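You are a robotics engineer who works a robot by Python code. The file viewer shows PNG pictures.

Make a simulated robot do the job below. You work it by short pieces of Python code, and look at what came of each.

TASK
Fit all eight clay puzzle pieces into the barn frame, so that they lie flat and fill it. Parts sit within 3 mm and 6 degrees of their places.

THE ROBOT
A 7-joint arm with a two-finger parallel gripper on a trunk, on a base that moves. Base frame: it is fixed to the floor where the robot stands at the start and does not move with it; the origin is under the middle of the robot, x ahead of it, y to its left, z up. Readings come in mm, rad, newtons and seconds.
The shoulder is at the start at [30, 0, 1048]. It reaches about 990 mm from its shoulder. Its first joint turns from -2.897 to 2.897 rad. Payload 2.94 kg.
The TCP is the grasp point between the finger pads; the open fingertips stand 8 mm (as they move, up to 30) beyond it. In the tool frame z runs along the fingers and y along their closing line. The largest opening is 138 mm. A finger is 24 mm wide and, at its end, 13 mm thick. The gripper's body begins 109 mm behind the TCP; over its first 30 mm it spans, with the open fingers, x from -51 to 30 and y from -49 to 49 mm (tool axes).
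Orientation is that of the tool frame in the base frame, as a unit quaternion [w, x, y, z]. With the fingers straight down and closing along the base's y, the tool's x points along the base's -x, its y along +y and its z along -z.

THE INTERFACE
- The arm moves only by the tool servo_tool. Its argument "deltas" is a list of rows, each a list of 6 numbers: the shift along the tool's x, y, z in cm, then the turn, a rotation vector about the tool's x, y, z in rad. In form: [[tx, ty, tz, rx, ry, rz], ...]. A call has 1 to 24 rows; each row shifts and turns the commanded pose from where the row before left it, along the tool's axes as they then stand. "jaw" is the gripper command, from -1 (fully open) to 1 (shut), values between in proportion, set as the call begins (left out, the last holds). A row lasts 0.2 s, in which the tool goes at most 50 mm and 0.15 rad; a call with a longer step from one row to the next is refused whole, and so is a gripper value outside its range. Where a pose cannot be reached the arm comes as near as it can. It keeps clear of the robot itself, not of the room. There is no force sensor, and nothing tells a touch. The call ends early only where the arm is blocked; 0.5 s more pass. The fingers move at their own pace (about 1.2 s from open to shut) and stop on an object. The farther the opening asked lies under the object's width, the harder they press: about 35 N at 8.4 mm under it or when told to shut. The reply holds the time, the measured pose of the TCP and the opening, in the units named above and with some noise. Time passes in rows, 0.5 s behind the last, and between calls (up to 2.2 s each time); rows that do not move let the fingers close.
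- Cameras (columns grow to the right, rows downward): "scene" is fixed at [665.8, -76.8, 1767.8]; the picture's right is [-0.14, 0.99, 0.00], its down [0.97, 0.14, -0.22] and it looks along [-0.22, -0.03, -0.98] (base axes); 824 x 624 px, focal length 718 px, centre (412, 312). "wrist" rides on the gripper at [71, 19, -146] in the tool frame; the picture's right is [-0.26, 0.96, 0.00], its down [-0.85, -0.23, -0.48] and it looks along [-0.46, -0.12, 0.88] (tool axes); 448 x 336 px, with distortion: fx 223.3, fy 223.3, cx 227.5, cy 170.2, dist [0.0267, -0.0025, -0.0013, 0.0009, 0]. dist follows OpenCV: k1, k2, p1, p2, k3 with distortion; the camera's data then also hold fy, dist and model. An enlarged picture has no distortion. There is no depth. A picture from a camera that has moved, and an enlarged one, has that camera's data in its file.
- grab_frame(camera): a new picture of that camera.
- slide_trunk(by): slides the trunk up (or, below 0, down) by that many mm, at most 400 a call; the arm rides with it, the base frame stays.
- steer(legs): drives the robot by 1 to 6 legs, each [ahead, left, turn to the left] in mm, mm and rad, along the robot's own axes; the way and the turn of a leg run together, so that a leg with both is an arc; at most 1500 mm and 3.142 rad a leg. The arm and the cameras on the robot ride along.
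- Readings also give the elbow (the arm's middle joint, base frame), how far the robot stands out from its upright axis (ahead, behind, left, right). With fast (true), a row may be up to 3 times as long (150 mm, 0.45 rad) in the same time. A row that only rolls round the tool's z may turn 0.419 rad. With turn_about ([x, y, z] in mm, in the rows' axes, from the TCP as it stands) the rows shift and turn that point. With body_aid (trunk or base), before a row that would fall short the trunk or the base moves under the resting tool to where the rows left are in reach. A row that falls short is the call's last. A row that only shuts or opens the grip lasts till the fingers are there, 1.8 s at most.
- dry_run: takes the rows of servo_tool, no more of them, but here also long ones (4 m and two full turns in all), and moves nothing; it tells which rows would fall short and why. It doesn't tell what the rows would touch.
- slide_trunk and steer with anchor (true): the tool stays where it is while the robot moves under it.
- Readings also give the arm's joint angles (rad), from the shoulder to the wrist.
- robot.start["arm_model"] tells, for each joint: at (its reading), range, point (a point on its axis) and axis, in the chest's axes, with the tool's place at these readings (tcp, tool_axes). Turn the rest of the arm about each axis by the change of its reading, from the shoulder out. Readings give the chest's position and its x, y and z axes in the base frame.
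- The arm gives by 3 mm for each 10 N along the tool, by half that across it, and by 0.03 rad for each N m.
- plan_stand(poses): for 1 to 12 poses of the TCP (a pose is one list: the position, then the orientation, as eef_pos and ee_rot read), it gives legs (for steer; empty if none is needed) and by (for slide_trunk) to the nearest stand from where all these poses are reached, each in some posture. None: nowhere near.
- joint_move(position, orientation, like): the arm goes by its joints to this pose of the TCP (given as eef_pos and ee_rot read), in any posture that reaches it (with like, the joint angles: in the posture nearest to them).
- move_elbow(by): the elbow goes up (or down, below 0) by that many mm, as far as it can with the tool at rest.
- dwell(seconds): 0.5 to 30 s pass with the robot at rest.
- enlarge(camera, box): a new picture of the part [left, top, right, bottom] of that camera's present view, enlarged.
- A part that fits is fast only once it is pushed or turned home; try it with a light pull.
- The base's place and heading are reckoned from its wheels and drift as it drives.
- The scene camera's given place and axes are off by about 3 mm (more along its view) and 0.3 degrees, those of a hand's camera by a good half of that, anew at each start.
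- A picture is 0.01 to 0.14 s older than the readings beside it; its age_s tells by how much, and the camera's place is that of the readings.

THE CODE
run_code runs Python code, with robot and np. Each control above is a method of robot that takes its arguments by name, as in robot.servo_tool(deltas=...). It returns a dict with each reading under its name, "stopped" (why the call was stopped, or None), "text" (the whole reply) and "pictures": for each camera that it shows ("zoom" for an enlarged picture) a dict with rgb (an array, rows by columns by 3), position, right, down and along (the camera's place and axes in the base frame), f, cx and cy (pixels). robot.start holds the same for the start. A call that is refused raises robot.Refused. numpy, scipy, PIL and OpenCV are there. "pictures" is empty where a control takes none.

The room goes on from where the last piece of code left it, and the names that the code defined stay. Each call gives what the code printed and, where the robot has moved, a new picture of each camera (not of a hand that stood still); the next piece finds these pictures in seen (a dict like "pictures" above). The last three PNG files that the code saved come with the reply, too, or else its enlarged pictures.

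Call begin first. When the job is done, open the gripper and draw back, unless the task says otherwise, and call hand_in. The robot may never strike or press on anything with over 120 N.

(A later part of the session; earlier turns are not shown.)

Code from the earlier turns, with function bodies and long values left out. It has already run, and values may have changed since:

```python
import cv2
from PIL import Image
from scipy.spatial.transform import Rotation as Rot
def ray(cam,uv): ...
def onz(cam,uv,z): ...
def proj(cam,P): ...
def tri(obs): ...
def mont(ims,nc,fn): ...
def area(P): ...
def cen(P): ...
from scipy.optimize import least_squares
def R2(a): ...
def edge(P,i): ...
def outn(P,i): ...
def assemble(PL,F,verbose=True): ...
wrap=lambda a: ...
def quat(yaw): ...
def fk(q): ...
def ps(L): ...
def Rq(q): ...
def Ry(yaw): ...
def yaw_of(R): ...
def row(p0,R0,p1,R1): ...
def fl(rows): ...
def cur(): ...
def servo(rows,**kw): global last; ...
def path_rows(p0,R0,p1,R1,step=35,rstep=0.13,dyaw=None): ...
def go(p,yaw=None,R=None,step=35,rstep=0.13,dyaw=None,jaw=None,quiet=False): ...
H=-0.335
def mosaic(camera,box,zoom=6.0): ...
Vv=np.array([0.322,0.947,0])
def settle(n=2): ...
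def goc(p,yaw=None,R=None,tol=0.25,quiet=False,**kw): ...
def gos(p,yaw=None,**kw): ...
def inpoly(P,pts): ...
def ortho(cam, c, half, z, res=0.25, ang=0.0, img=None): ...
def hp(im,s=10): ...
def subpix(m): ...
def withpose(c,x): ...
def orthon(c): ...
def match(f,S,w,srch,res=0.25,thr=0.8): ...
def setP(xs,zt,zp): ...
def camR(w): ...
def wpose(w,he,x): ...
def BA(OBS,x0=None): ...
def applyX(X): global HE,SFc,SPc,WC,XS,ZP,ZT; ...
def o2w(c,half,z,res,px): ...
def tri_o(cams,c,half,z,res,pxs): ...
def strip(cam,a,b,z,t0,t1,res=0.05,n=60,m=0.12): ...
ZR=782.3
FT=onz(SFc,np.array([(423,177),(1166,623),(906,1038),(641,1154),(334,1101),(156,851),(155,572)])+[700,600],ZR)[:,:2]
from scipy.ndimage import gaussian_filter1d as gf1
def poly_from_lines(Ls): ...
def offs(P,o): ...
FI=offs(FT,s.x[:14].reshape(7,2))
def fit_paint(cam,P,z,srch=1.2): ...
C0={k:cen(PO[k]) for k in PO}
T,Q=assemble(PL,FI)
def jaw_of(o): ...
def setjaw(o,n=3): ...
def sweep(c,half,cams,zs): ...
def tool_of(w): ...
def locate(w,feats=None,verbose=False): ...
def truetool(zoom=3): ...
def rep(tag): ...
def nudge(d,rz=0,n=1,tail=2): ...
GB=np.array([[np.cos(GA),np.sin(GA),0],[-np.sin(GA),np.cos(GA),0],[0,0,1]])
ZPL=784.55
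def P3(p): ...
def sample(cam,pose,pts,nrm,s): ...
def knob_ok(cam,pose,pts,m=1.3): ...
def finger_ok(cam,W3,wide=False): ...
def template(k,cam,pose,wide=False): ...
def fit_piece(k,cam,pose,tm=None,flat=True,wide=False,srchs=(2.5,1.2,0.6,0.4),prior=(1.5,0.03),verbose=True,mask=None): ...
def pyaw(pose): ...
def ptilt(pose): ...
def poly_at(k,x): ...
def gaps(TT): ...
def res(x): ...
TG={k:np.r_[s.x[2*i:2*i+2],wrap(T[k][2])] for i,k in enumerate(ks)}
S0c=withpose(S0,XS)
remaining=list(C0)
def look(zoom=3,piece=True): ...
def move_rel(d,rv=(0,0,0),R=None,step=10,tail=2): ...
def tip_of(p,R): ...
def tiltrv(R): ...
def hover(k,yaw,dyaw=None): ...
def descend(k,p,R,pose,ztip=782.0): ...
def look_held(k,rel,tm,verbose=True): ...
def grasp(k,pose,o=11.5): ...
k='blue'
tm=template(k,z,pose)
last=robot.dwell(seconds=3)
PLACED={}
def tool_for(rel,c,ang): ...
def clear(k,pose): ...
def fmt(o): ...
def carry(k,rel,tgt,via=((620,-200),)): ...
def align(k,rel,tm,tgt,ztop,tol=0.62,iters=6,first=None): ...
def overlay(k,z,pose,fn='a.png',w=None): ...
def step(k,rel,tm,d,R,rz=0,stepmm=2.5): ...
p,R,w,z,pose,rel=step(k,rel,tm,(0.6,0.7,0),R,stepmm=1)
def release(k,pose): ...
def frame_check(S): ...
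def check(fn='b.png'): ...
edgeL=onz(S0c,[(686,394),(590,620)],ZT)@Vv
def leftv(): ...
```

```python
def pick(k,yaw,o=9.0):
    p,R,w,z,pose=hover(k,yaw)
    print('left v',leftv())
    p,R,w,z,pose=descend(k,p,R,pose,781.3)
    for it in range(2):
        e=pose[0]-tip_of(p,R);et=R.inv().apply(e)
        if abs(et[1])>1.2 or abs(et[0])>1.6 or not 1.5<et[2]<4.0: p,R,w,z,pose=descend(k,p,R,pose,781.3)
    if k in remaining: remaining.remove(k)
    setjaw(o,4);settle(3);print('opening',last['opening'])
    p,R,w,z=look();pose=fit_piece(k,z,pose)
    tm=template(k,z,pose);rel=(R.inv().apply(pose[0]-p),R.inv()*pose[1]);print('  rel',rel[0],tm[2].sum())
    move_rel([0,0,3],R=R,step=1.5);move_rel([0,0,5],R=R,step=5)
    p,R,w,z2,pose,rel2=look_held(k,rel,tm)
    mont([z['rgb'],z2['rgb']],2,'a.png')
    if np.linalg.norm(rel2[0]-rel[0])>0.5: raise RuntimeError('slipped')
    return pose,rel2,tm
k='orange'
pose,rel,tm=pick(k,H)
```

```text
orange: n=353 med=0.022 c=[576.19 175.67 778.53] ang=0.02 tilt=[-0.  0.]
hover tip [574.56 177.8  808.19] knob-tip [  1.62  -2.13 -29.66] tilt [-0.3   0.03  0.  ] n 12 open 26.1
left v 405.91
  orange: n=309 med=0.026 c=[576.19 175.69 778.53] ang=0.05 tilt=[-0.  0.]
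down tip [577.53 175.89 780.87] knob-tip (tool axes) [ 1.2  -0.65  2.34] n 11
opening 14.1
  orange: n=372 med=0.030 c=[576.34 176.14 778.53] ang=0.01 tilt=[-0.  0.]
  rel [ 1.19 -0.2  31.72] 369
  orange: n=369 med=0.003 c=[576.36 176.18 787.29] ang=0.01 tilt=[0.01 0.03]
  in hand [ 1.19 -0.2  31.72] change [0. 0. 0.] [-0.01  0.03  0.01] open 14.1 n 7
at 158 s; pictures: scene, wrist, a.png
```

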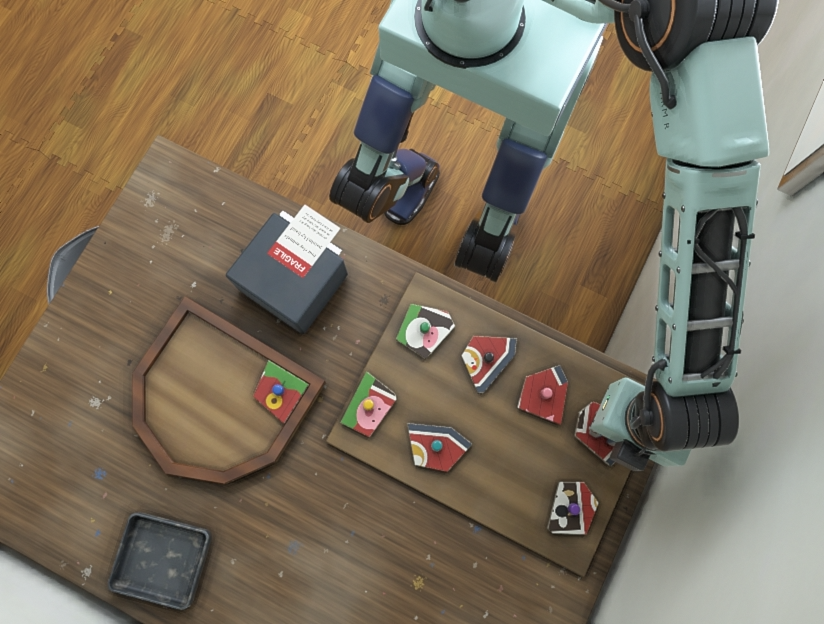

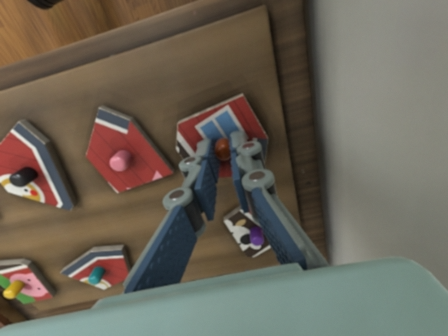

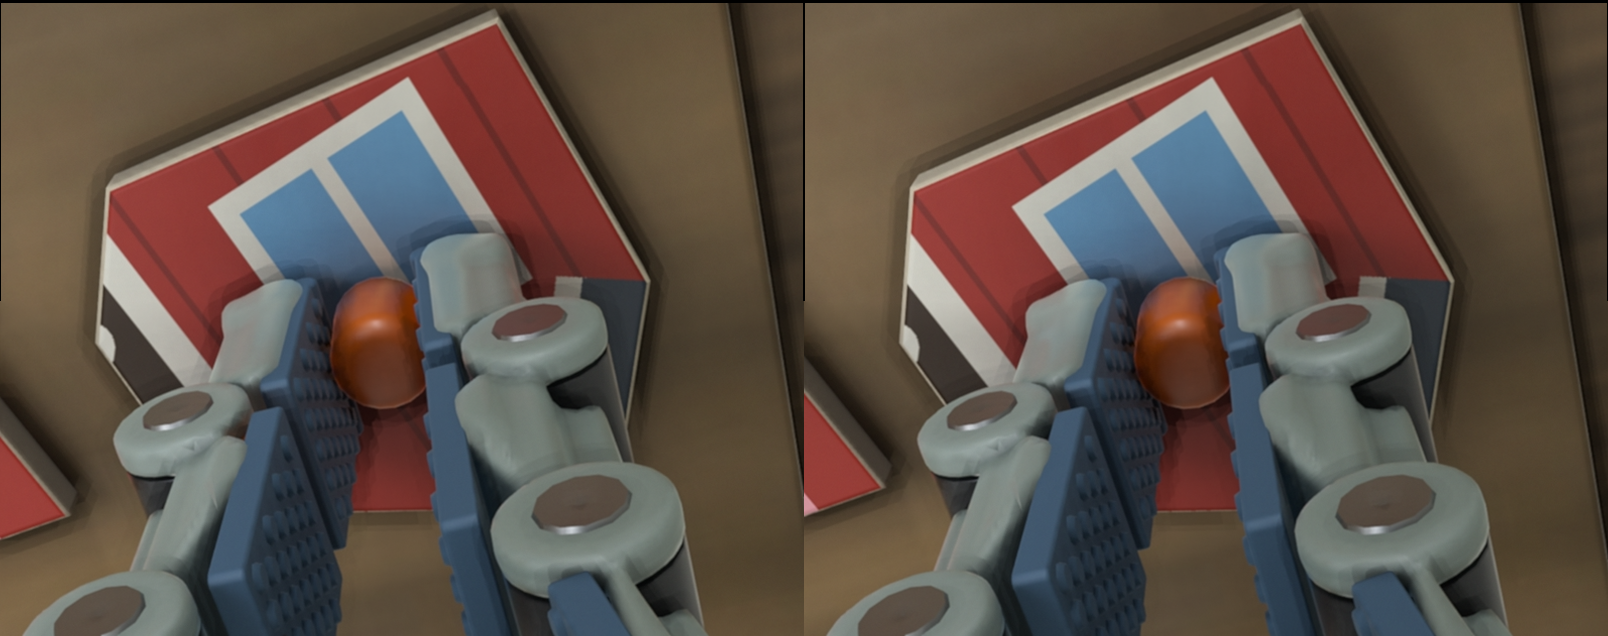

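```python
def minclear(k,x):
    o=clear(k,(np.r_[x[:2],0],Rot.from_euler('z',x[2])));return min(v.min() for v in o.values())
def entry(k,rad=1.2):
    best=max(((minclear(k,TG[k]+[a,b,0])-0.05*np.hypot(a,b),a,b) for a in np.arange(-rad,rad+.01,.1) for b in np.arange(-rad,rad+.01,.1) if np.hypot(a,b)<=rad+.01))
    print('entry',np.array(best));return TG[k]+[best[1],best[2],0]
def lower(k,st,tm,tgt,levels=(7,2)):
    for lv in levels:
        p,R,w,z,pose,rel=st
        eg=GB@(np.r_[tgt[:2],ZPL+lv]-pose[0]);d=np.r_[np.where(np.abs(eg[:2])>0.6,eg[:2],0),eg[2]]
        st=step(k,rel,tm,d,R,stepmm=2)
        if np.linalg.norm(st[5][0]-rel[0])>0.5 or np.abs(ptilt(st[4])).max()>1.0 or st[4][0][2]>ZPL+lv+1.6:
            print('CAUGHT?');return st,False
    return st,True
def seat(k,st,tm,tgt,iters=5,tol=0.55):
    for it in range(iters):
        p,R,w,z,pose,rel=st
        eg=GB@(np.r_[tgt[:2],ZPL-0.15]-pose[0]);ea=np.degrees(wrap(tgt[2]-pyaw(pose)))
        if np.abs(eg[:2]).max()<tol and eg[2]>-0.75 and abs(ea)<0.36: return st,True
        d=np.r_[np.where(np.abs(eg[:2])>=tol,eg[:2]*0.85,0),eg[2] if eg[2]<-0.75 else 0]
        st=step(k,rel,tm,d,R,rz=ea if abs(ea)>=0.36 else 0,stepmm=1)
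        if np.linalg.norm(st[5][0]-rel[0])>0.5 or np.abs(ptilt(st[4])).max()>1.0: print('CAUGHT?');return st,False
    return st,False
carry(k,rel,TG[k],via=((600,40),(630,-200)))
en=entry(k)
st=align(k,rel,tm,en,ZPL+12)
st,ok=lower(k,st,tm,en)
if ok: st,ok=seat(k,st,tm,TG[k])
print(ok);Image.fromarray(st[3]['rgb']).save('b.png')
```

```text
carried [643.1, -297.6, 852.5] 14.1 [-0.227, 0.897, -0.468, 1.213, 0.408, 1.119, 0.093]
entry [ 1.41 -0.1  -1.2 ]
  orange: n=369 med=0.004 c=[ 637.27 -295.6   800.27] ang=-20.75 tilt=[-0.09 -0.16]
  in hand [ 1.19 -0.2  31.72] change [ 0.01  0.   -0.  ] [-0.03 -0.01  0.01] open 14.1 n 31
  err grid [ 1.99 -1.74 -3.72] ang 0.19 |  blue:-0.84,-1.25 w1:1.36,1.49 w2:2.62,2.77
  orange: n=369 med=0.004 c=[ 638.94 -297.76  795.57] ang=-20.76 tilt=[-0.11 -0.17]
  in hand [ 1.19 -0.2  31.72] change [0. 0. 0.] [-0.01  0.    0.  ] open 14.1 n 30
  err grid [0.7  0.66 0.98] ang 0.20 |  blue:1.72,1.30 w1:2.71,2.84 w2:2.34,2.49
  orange: n=369 med=0.004 c=[ 639.41 -297.24  795.73] ang=-20.76 tilt=[-0.08 -0.16]
  in hand [ 1.2  -0.2  31.72] change [ 0.  0. -0.] [0. 0. 0.] open 14.1 n 30
  err grid [0.15 0.22 0.82] ang 0.20 |  blue:1.84,1.43 w1:2.05,2.18 w2:1.66,1.82
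  orange: n=369 med=0.004 c=[ 639.44 -296.31  791.16] ang=-20.75 tilt=[-0.07 -0.16]
  in hand [ 1.2  -0.2  31.72] change [-0. -0. -0.] [-0.02 -0.   -0.  ] open 14.1 n 28
  to target (grid) [ 0.26  0.48 -6.61] ang 0.19 | blue:1.37,0.96 w1:1.18,1.31 w2:1.15,1.30
  orange: n=369 med=0.004 c=[ 639.63 -297.63  786.74] ang=-20.75 tilt=[-0.07 -0.16]
  in hand [ 1.2  -0.2  31.71] change [ 0.  0. -0.] [0. 0. 0.] open 14.1 n 28
  to target (grid) [ 0.28  1.81 -2.19] ang 0.19 | blue:2.24,1.83 w1:2.32,2.45 w2:1.68,1.83
  orange: n=369 med=0.005 c=[ 639.52 -296.46  784.54] ang=-20.75 tilt=[-0.06 -0.16]
  in hand [ 1.2  -0.19 31.7 ] change [ 0.    0.   -0.01] [-0.02  0.01 -0.  ] open 14.1 n 27
  to target (grid) [0.2  0.64 0.01] ang 0.19 | blue:1.52,1.11 w1:1.29,1.41 w2:1.16,1.30
  orange: n=369 med=0.005 c=[ 639.4  -295.46  785.29] ang=-20.75 tilt=[-0.09 -0.18]
  in hand [ 1.2  -0.2  31.71] change [-0.   -0.    0.01] [ 0.02 -0.03  0.  ] open 14.1 n 28
  to target (grid) [ 0.16 -0.36 -0.74] ang 0.20 | blue:0.89,0.48 w1:0.41,0.55 w2:0.74,0.89
  orange: n=365 med=0.004 c=[ 639.42 -295.47  784.45] ang=-20.75 tilt=[-0.03 -0.06]
  in hand [ 1.21 -0.2  31.71] change [ 0.01 -0.   -0.  ] [ 0.03  0.15 -0.  ] open 14.1 n 27
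  to target (grid) [ 0.14 -0.35  0.1 ] ang 0.19 | blue:0.91,0.50 w1:0.41,0.54 w2:0.73,0.88
True
at 180 s; pictures: scene, wrist, b.png
```

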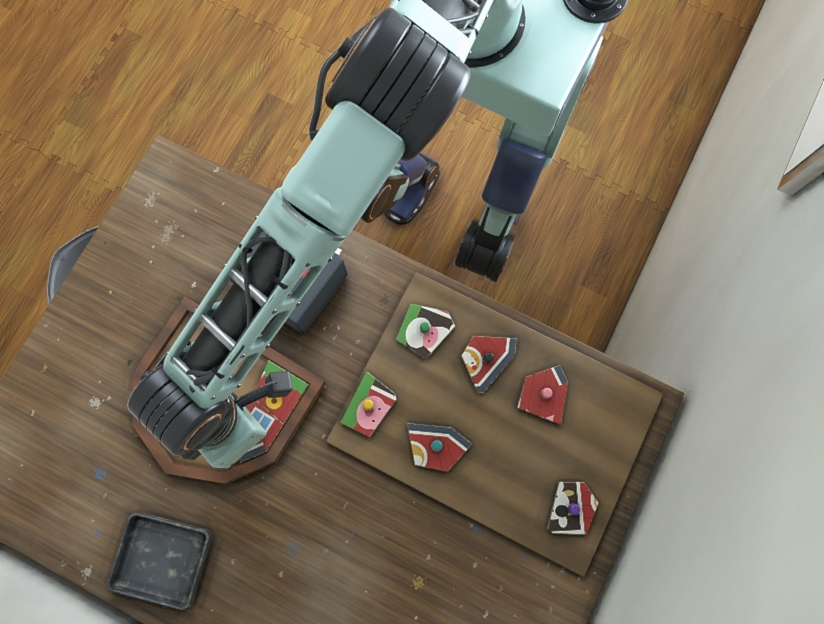

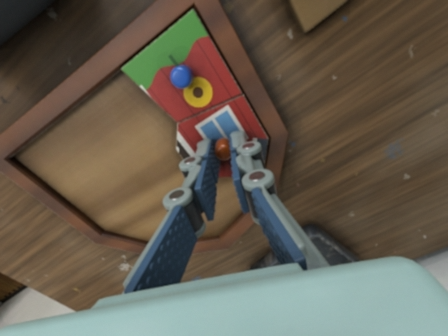

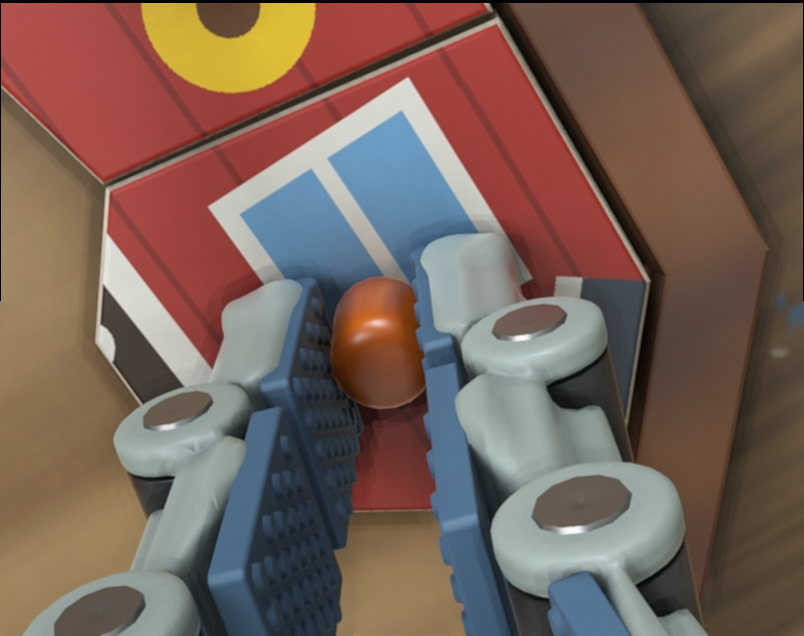

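```python
release(k,st[4])
gos([600,-150,875],H,quiet=True);gos([520,0,870],H+0.3,quiet=True)
S=check()
k='black'
pose,rel,tm=pick(k,H+0.3)
```

```text
orange: n=294 med=0.019 c=[ 639.41 -295.27  784.55] ang=-20.76 tilt=[-0.  0.]
released blue:0.80,0.38 w1:0.23,0.36 w2:0.63,0.78
frame shift [0. 0.] turn deg 0.0 14
blue n 425 med 0.014 off nominal [-0.59  1.15] 0.16 deg
orange n 743 med 0.014 off nominal [0.   1.23] -0.26 deg
('blue', 'orange'):0.69,0.21
('blue', 0):0.44,0.17 ('blue', 1):0.68,0.45 ('orange', 1):0.21,0.39 ('orange', 2):0.71,0.90
  black: n=304 med=0.017 c=[499.63   9.98 778.53] ang=0.03 tilt=[-0.  0.]
hover tip [499.65   9.6  807.06] knob-tip [ -0.02   0.38 -28.53] tilt [0.46 0.1  0.  ] n 29 open 27.5
  black: n=303 med=0.017 c=[499.63   9.99 778.53] ang=0.03 tilt=[-0.  0.]
hover tip [499.64   9.78 807.12] knob-tip [ -0.02   0.2  -28.59] tilt [-0.04  0.04  0.  ] n 29 open 27.5
left v 229.91
  black: n=203 med=0.017 c=[499.62   9.98 778.53] ang=0.05 tilt=[-0.  0.]
down tip [499.65  10.5  781.54] knob-tip (tool axes) [ 0.01 -0.53  3.01] n 21
opening 14.2
  black: n=241 med=0.026 c=[499.66  10.39 778.53] ang=0.08 tilt=[-0.  0.]
  rel [ 0.01 -0.16 32.54] 245
  black: n=245 med=0.003 c=[498.6   10.2  786.09] ang=0.07 tilt=[-0.05  0.01]
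  in hand [ 0.01 -0.16 32.54] change [ 0.  0. -0.] [ 0.01  0.01 -0.  ] open 14.2 n 23
at 199 s; pictures: scene, wrist, b.png, a.png
```

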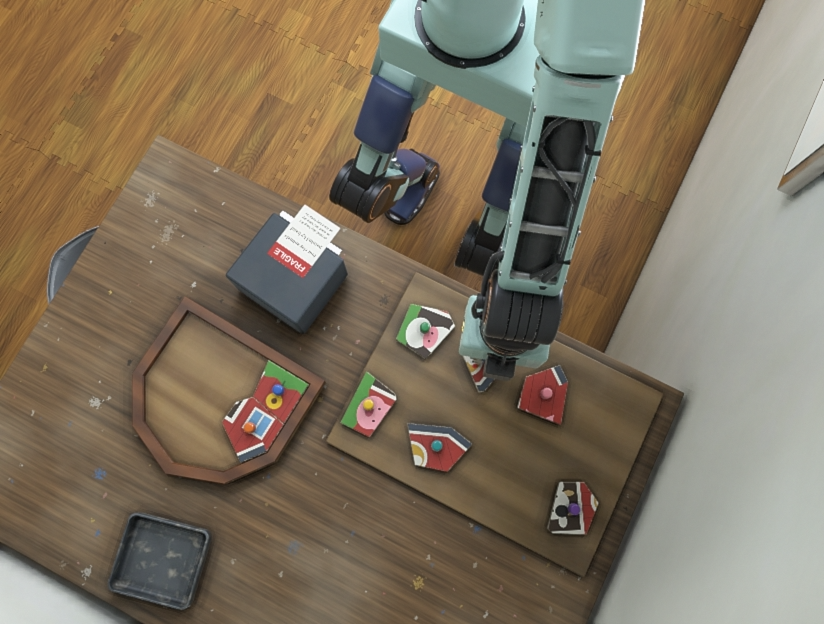

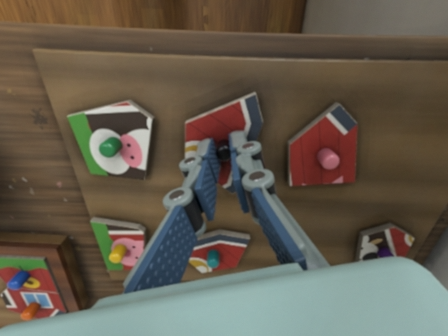

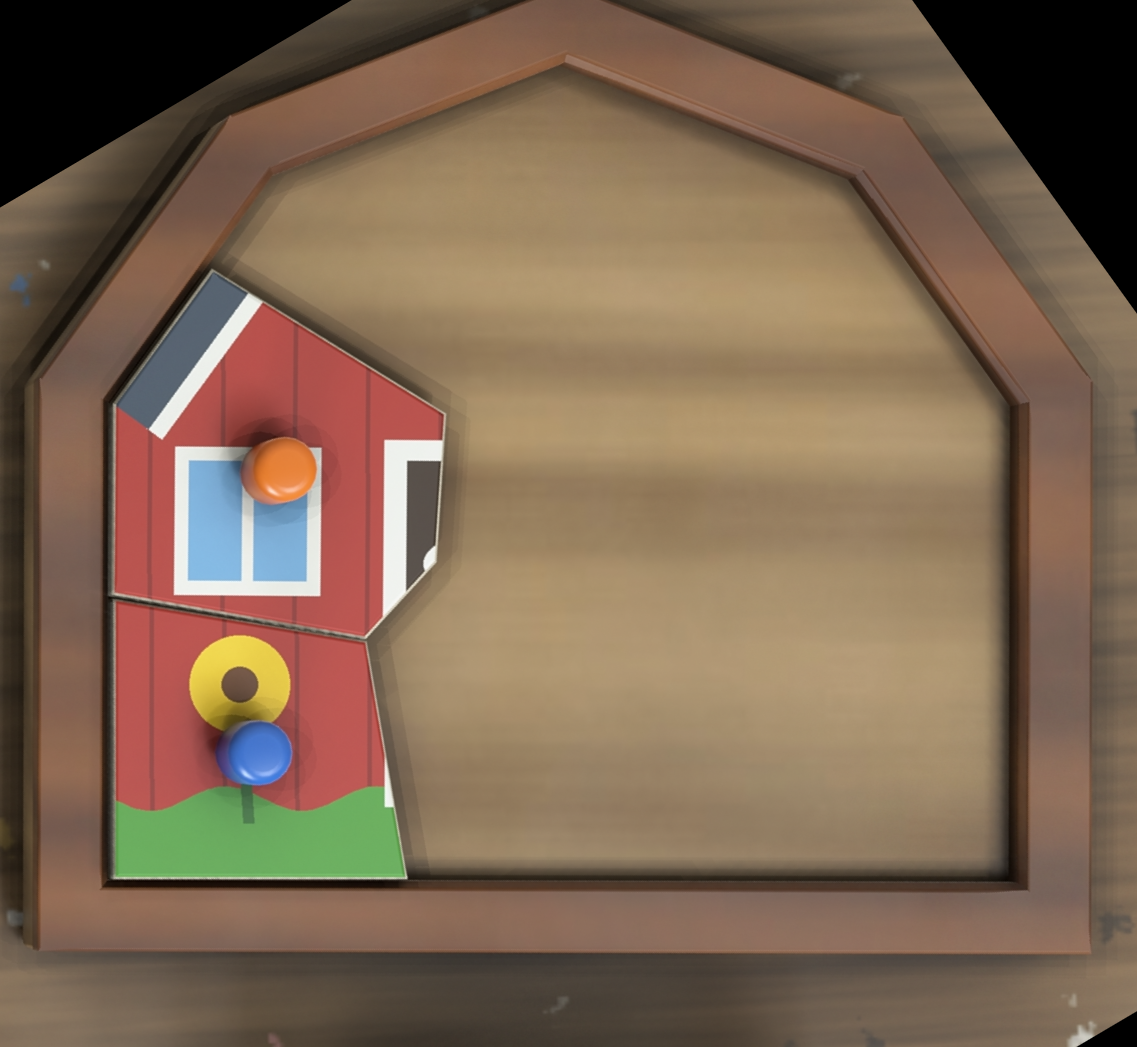

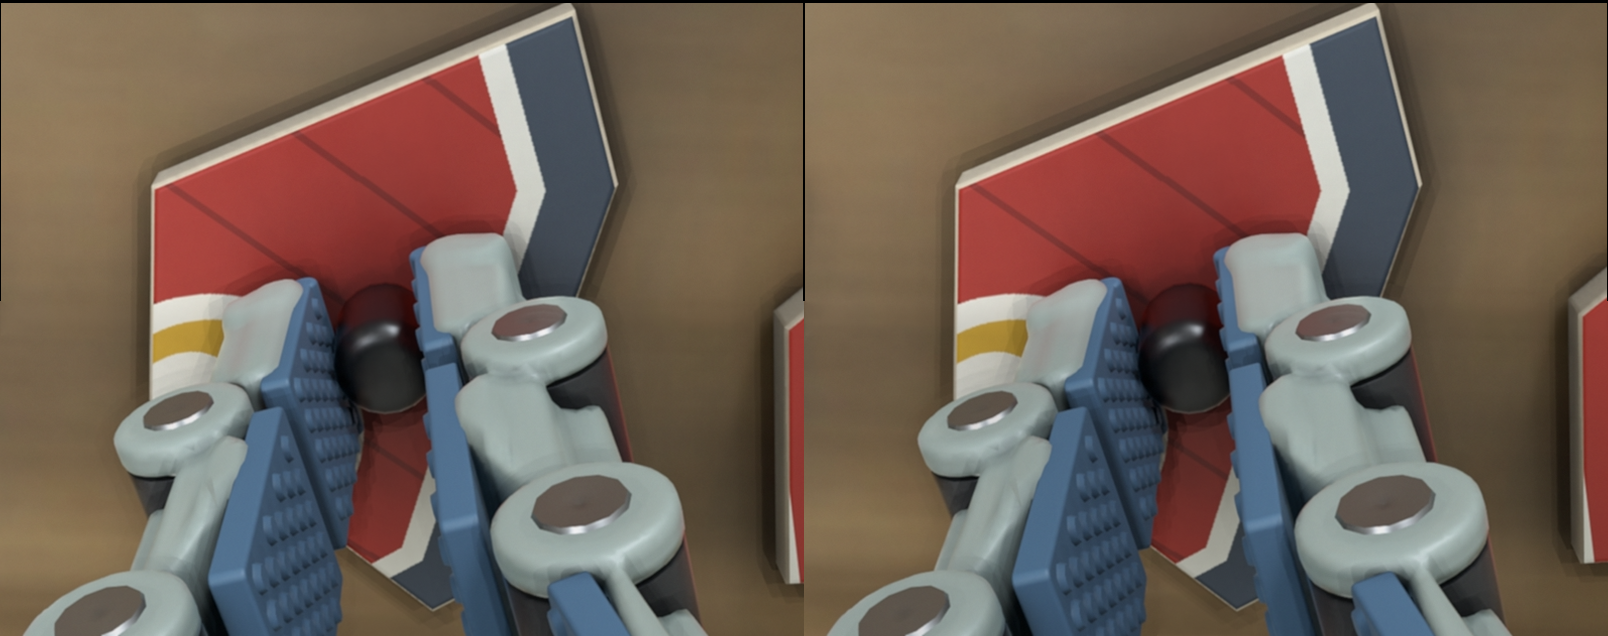

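```python
def place(k,rel,tm,via,rad=1.2):
    carry(k,rel,TG[k],via=via)
    en=entry(k,rad)
    st=align(k,rel,tm,en,ZPL+13)
    st,ok=lower(k,st,tm,en)
    if ok: st,ok=seat(k,st,tm,TG[k])
    print(ok);Image.fromarray(st[3]['rgb']).save('b.png');return st,ok
st,ok=place(k,rel,tm,((630,-200),))
```

```text
carried [672.4, -348.2, 851.2] 14.2 [-0.124, 1.072, -0.506, 0.878, 0.461, 1.283, 0.45]
entry [ 1.1 -1.  -0.6]
  black: n=241 med=0.005 c=[ 674.45 -350.3   799.17] ang=-59.00 tilt=[0.49 0.28]
  in hand [ 0.02 -0.16 32.53] change [ 0.01 -0.   -0.02] [ 0.04 -0.03 -0.  ] open 14.2 n 17
  err grid [-2.03  0.55 -1.62] ang 0.26 |  orange:2.74,2.71 w2:0.08,0.20 w3:-0.58,-0.35 w4:-0.42,-0.39
  black: n=239 med=0.006 c=[ 672.34 -349.88  798.  ] ang=-59.00 tilt=[0.05 0.26]
  in hand [ 0.02 -0.16 32.52] change [ 0.01  0.   -0.01] [-0.01  0.03 -0.01] open 14.2 n 15
  err grid [-0.02 -0.21 -0.45] ang 0.26 |  orange:1.16,1.14 w2:1.65,1.78 w3:1.53,1.77 w4:1.39,1.42
  black: n=244 med=0.006 c=[ 671.99 -349.15  790.55] ang=-59.01 tilt=[-0.03  0.18]
  in hand [ 0.02 -0.16 32.51] change [-0.   -0.   -0.01] [-0.01 -0.05  0.  ] open 14.2 n 14
  to target (grid) [ 1.29 -0.55 -6.  ] ang 0.28 | orange:0.38,0.33 w2:1.56,1.69 w3:1.89,2.14 w4:2.15,2.18
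  black: n=245 med=0.006 c=[ 671.4  -349.48  787.19] ang=-59.03 tilt=[-0.03  0.2 ]
  in hand [ 0.03 -0.16 32.5 ] change [ 0.01  0.   -0.01] [-0.01  0.02 -0.01] open 14.2 n 14
  to target (grid) [ 1.92 -0.33 -2.64] ang 0.30 | orange:0.31,0.25 w2:2.22,2.36 w3:2.46,2.74 w4:2.36,2.39
  black: n=240 med=0.007 c=[ 673.14 -349.48  784.43] ang=-59.00 tilt=[-0.06  0.1 ]
  in hand [ 0.02 -0.16 32.5 ] change [-0.01  0.   -0.  ] [-0.02 -0.06 -0.01] open 14.2 n 14
  to target (grid) [ 0.21 -0.04  0.12] ang 0.27 | orange:1.31,1.28 w2:0.76,0.89 w3:0.74,0.98 w4:1.09,1.12
True
at 215 s; pictures: scene, wrist, b.png
```

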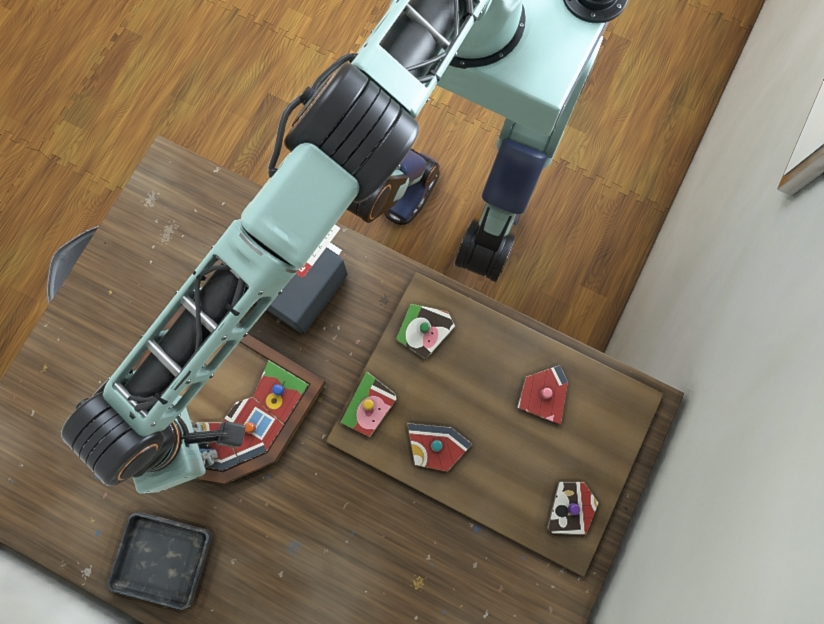

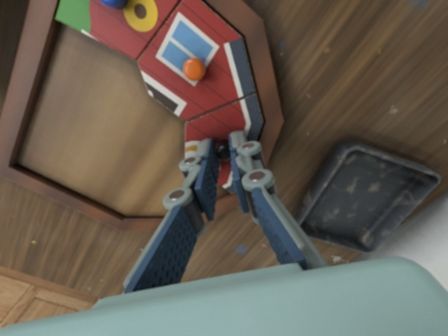

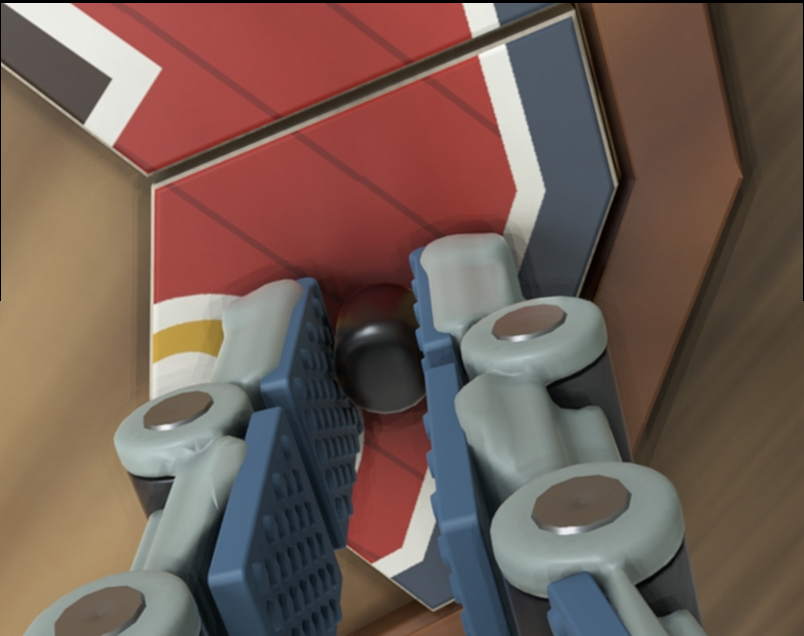

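```python
release(k,st[4])
gos([630,-180,875],H-0.7,quiet=True);gos([627,-45,870],H-1.3,quiet=True)
S=check()
k='teal'
pose,rel,tm=pick(k,H-1.3)
```

```text
black: n=202 med=0.018 c=[ 673.15 -349.36  784.55] ang=-59.01 tilt=[-0.  0.]
released orange:1.23,1.18 w2:0.68,0.81 w3:0.73,0.98 w4:1.17,1.20
frame shift [0. 0.] turn deg 0.0 14
blue n 426 med 0.014 off nominal [-0.59  1.15] 0.16 deg
orange n 702 med 0.014 off nominal [0.   1.23] -0.26 deg
black n 604 med 0.012 off nominal [0.39 0.15] -0.28 deg
('blue', 'orange'):0.69,0.21 ('orange', 'black'):1.17,1.12
('blue', 0):0.44,0.17 ('blue', 1):0.68,0.45 ('orange', 1):0.21,0.39 ('orange', 2):0.71,0.90 ('black', 2):0.81,0.94 ('black', 3):0.87,1.12 ('black', 4):1.26,1.29
  teal: n=262 med=0.020 c=[627.29 -44.66 778.53] ang=0.02 tilt=[-0.  0.]
hover tip [627.29 -43.17 805.51] knob-tip [  0.01  -1.49 -26.98] tilt [-0.27 -0.01  0.  ] n 23 open 27.4
left v 262.91
  teal: n=213 med=0.023 c=[627.25 -44.66 778.53] ang=0.02 tilt=[-0.  0.]
down tip [628.16 -45.8  781.81] knob-tip (tool axes) [ 1.06 -0.97  3.29] n 17
opening 13.9
  teal: n=224 med=0.024 c=[628.23 -44.71 778.53] ang=-0.00 tilt=[-0.  0.]
  rel [ 1.11 -0.15 32.76] 231
  teal: n=231 med=0.003 c=[628.15 -43.81 785.1 ] ang=0.00 tilt=[-0.01 -0.03]
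  in hand [ 1.1  -0.16 32.77] change [-0.   -0.    0.01] [-0.02 -0.01 -0.  ] open 13.9 n 13
at 233 s; pictures: scene, wrist, b.png, a.png
```

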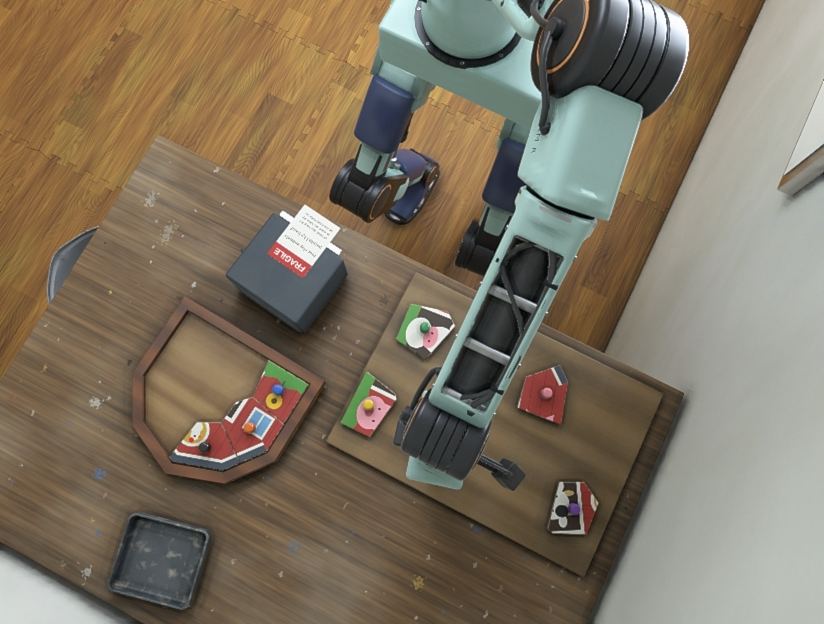

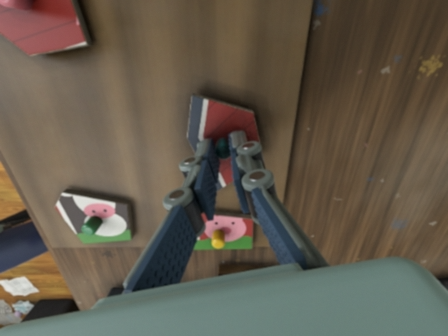

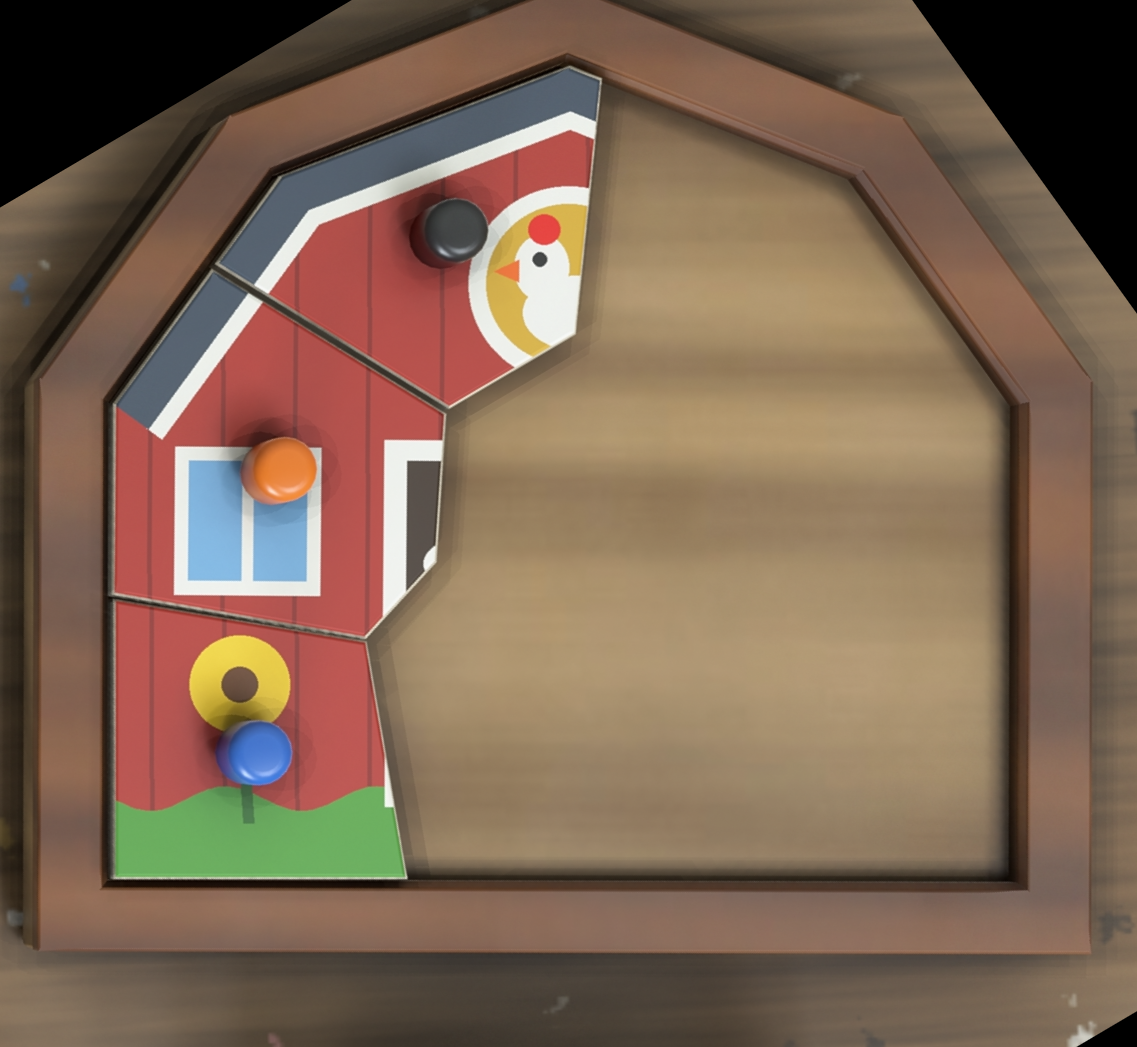

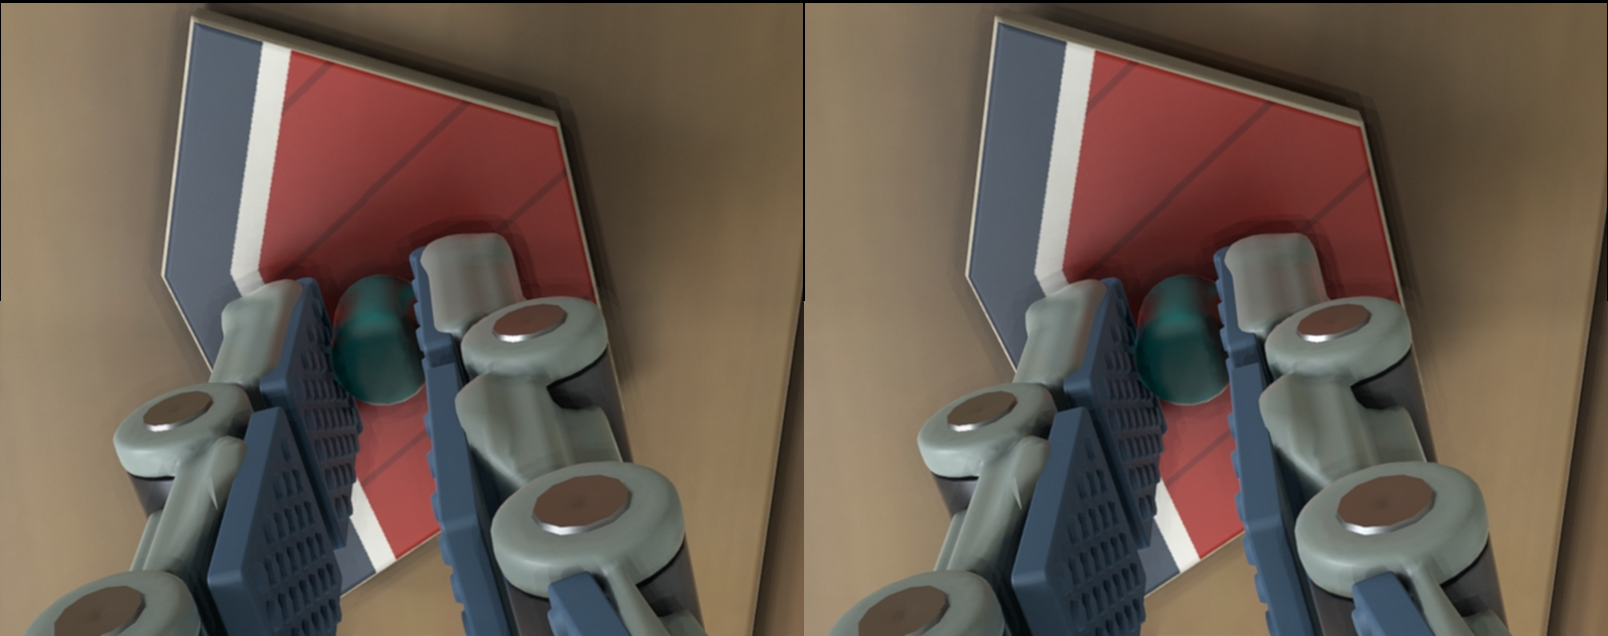

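```python
st,ok=place(k,rel,tm,((630,-200),),rad=1.6)
```

```text
carried [646.0, -407.1, 852.2] 13.9 [0.119, 1.037, -0.143, 0.859, 0.127, 1.255, -1.26]
entry [ 1.03 -1.6   0.1 ]
  teal: n=200 med=0.009 c=[ 642.22 -409.21  799.24] ang=133.18 tilt=[ 0.3  -0.07]
  in hand [ 1.09 -0.17 32.82] change [-0.01 -0.01  0.05] [-0.08 -0.13  0.  ] open 13.9 n 22
  err grid [-0.36  0.94 -1.69] ang 0.24 |  black:1.79,1.99 w4:0.61,0.93 w5:0.25,0.37
  teal: n=199 med=0.009 c=[ 642.22 -409.23  796.83] ang=133.17 tilt=[ 0.25 -0.07]
  in hand [ 1.09 -0.17 32.83] change [0.   0.   0.01] [0.01 0.05 0.  ] open 13.9 n 22
  err grid [-0.36  0.96  0.72] ang 0.25 |  black:1.82,2.01 w4:0.59,0.92 w5:0.23,0.36
  teal: n=200 med=0.010 c=[ 642.16 -408.18  796.9 ] ang=133.15 tilt=[ 0.29 -0.01]
  in hand [ 1.09 -0.17 32.81] change [ 0.    0.   -0.01] [-0.01 -0.04 -0.  ] open 13.9 n 22
  err grid [-0.47 -0.08  0.65] ang 0.27 |  black:0.94,1.11 w4:1.34,1.69 w5:1.26,1.40
  teal: n=199 med=0.009 c=[ 642.08 -407.47  791.5 ] ang=133.18 tilt=[ 0.27 -0.06]
  in hand [ 1.09 -0.17 32.81] change [ 0.  0. -0.] [ 0.01  0.01 -0.  ] open 13.9 n 21
  to target (grid) [ 1.06 -1.15 -6.95] ang 0.24 | black:0.33,0.52 w4:1.91,2.24 w5:1.97,2.10
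  teal: n=199 med=0.009 c=[ 642.67 -407.54  786.87] ang=133.14 tilt=[ 0.25 -0.01]
  in hand [ 1.09 -0.17 32.8 ] change [ 0.    0.   -0.01] [-0.01 -0.03 -0.  ] open 13.9 n 20
  to target (grid) [ 0.49 -0.98 -2.32] ang 0.28 | black:0.14,0.30 w4:1.41,1.77 w5:1.76,1.91
  teal: n=200 med=0.009 c=[ 642.91 -408.67  784.5 ] ang=133.18 tilt=[0.16 0.02]
  in hand [ 1.11 -0.17 32.8 ] change [ 0.01 -0.    0.  ] [0.02 0.13 0.01] open 13.9 n 20
  to target (grid) [0.43 0.17 0.05] ang 0.24 | black:1.00,1.19 w4:0.48,0.80 w5:0.61,0.74
True
at 252 s; pictures: scene, wrist, b.png
```

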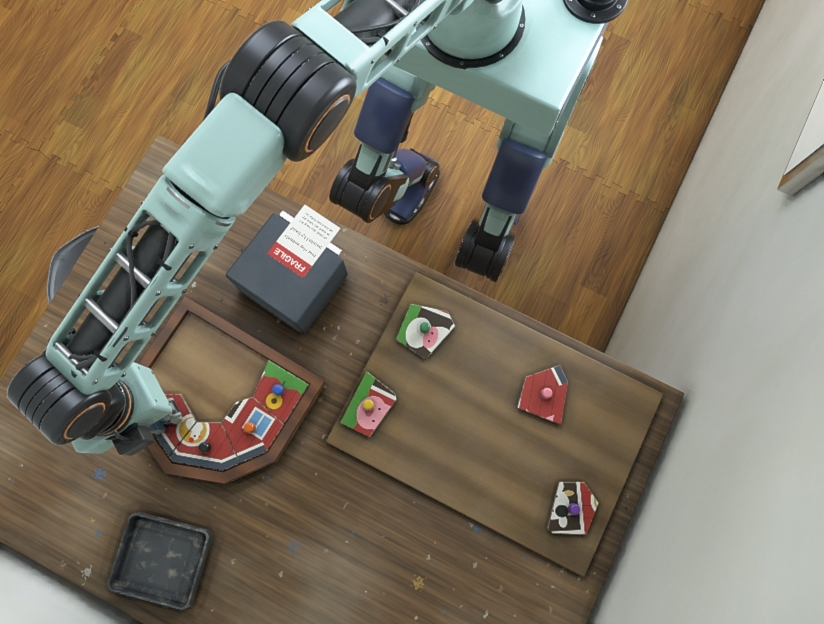

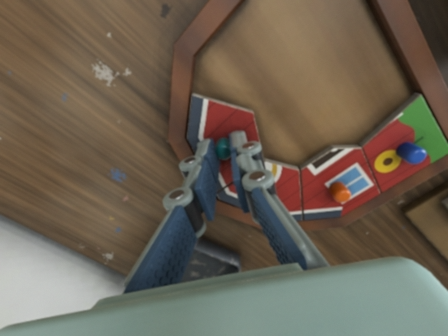

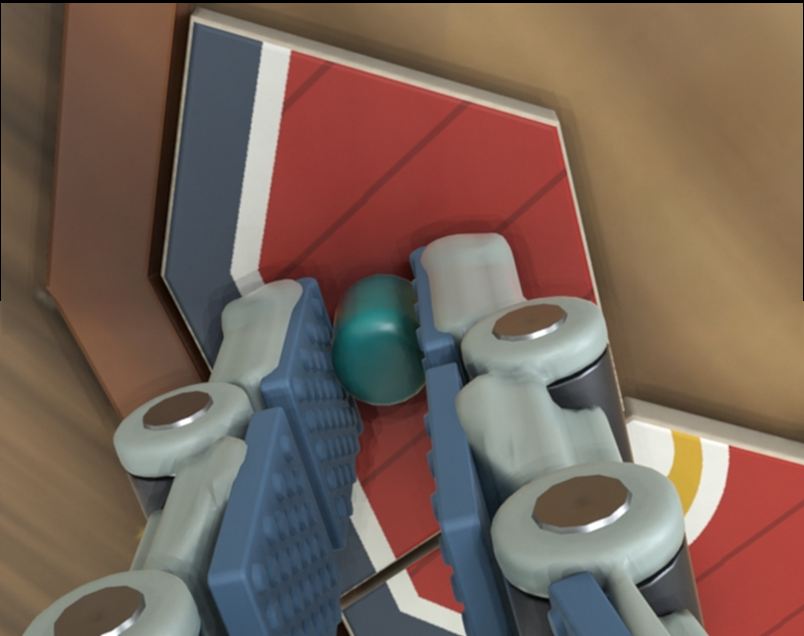

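```python
release(k,st[4])
gos([630,-180,875],H,quiet=True);gos([560,30,870],H-1.3,quiet=True);print(leftv(),np.array(last['eef_pos'])@Vv)
S=check()
k='pink'
pose,rel,tm=pick(k,H-1.3)
```

```text
teal: n=199 med=0.016 c=[ 642.92 -408.66  784.55] ang=133.16 tilt=[-0.  0.]
released black:0.99,1.17 w4:0.47,0.81 w5:0.62,0.76
307.91 205.8909
frame shift [0. 0.] turn deg 0.0 14
blue n 429 med 0.015 off nominal [-0.59  1.15] 0.17 deg
orange n 702 med 0.014 off nominal [0.   1.23] -0.26 deg
black n 595 med 0.012 off nominal [0.39 0.15] -0.28 deg
teal n 514 med 0.016 off nominal [-0.09 -1.02] -0.28 deg
('blue', 'orange'):0.69,0.21 ('orange', 'black'):1.17,1.12 ('black', 'teal'):1.22,1.38
('blue', 0):0.44,0.17 ('blue', 1):0.68,0.45 ('orange', 1):0.21,0.39 ('orange', 2):0.71,0.90 ('black', 2):0.81,0.94 ('black', 3):0.87,1.12 ('black', 4):1.26,1.29 ('teal', 4):0.38,0.74 ('teal', 5):0.45,0.60
  pink: n=239 med=0.024 c=[537.11  93.23 778.53] ang=0.06 tilt=[-0.  0.]
hover tip [540.13  93.61 807.18] knob-tip [ -3.02  -0.38 -28.65] tilt [0.42 0.19 0.  ] n 11 open 26.9
left v 365.91
  pink: n=160 med=0.027 c=[537.08  93.27 778.53] ang=0.03 tilt=[-0.  0.]
down tip [536.62  92.58 781.09] knob-tip (tool axes) [0.73 0.4  2.56] n 8
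opening 14.0
  pink: n=210 med=0.039 c=[536.36  93.28 778.53] ang=-0.05 tilt=[-0.  0.]
  rel [ 0.63 -0.22 32.35] 232
  pink: n=232 med=0.003 c=[536.42  93.81 786.2 ] ang=-0.06 tilt=[-0.11  0.03]
  in hand [ 0.64 -0.22 32.33] change [ 0.    0.   -0.01] [-0.02 -0.01 -0.  ] open 14.0 n 5
at 272 s; pictures: scene, wrist, b.png, a.png
```

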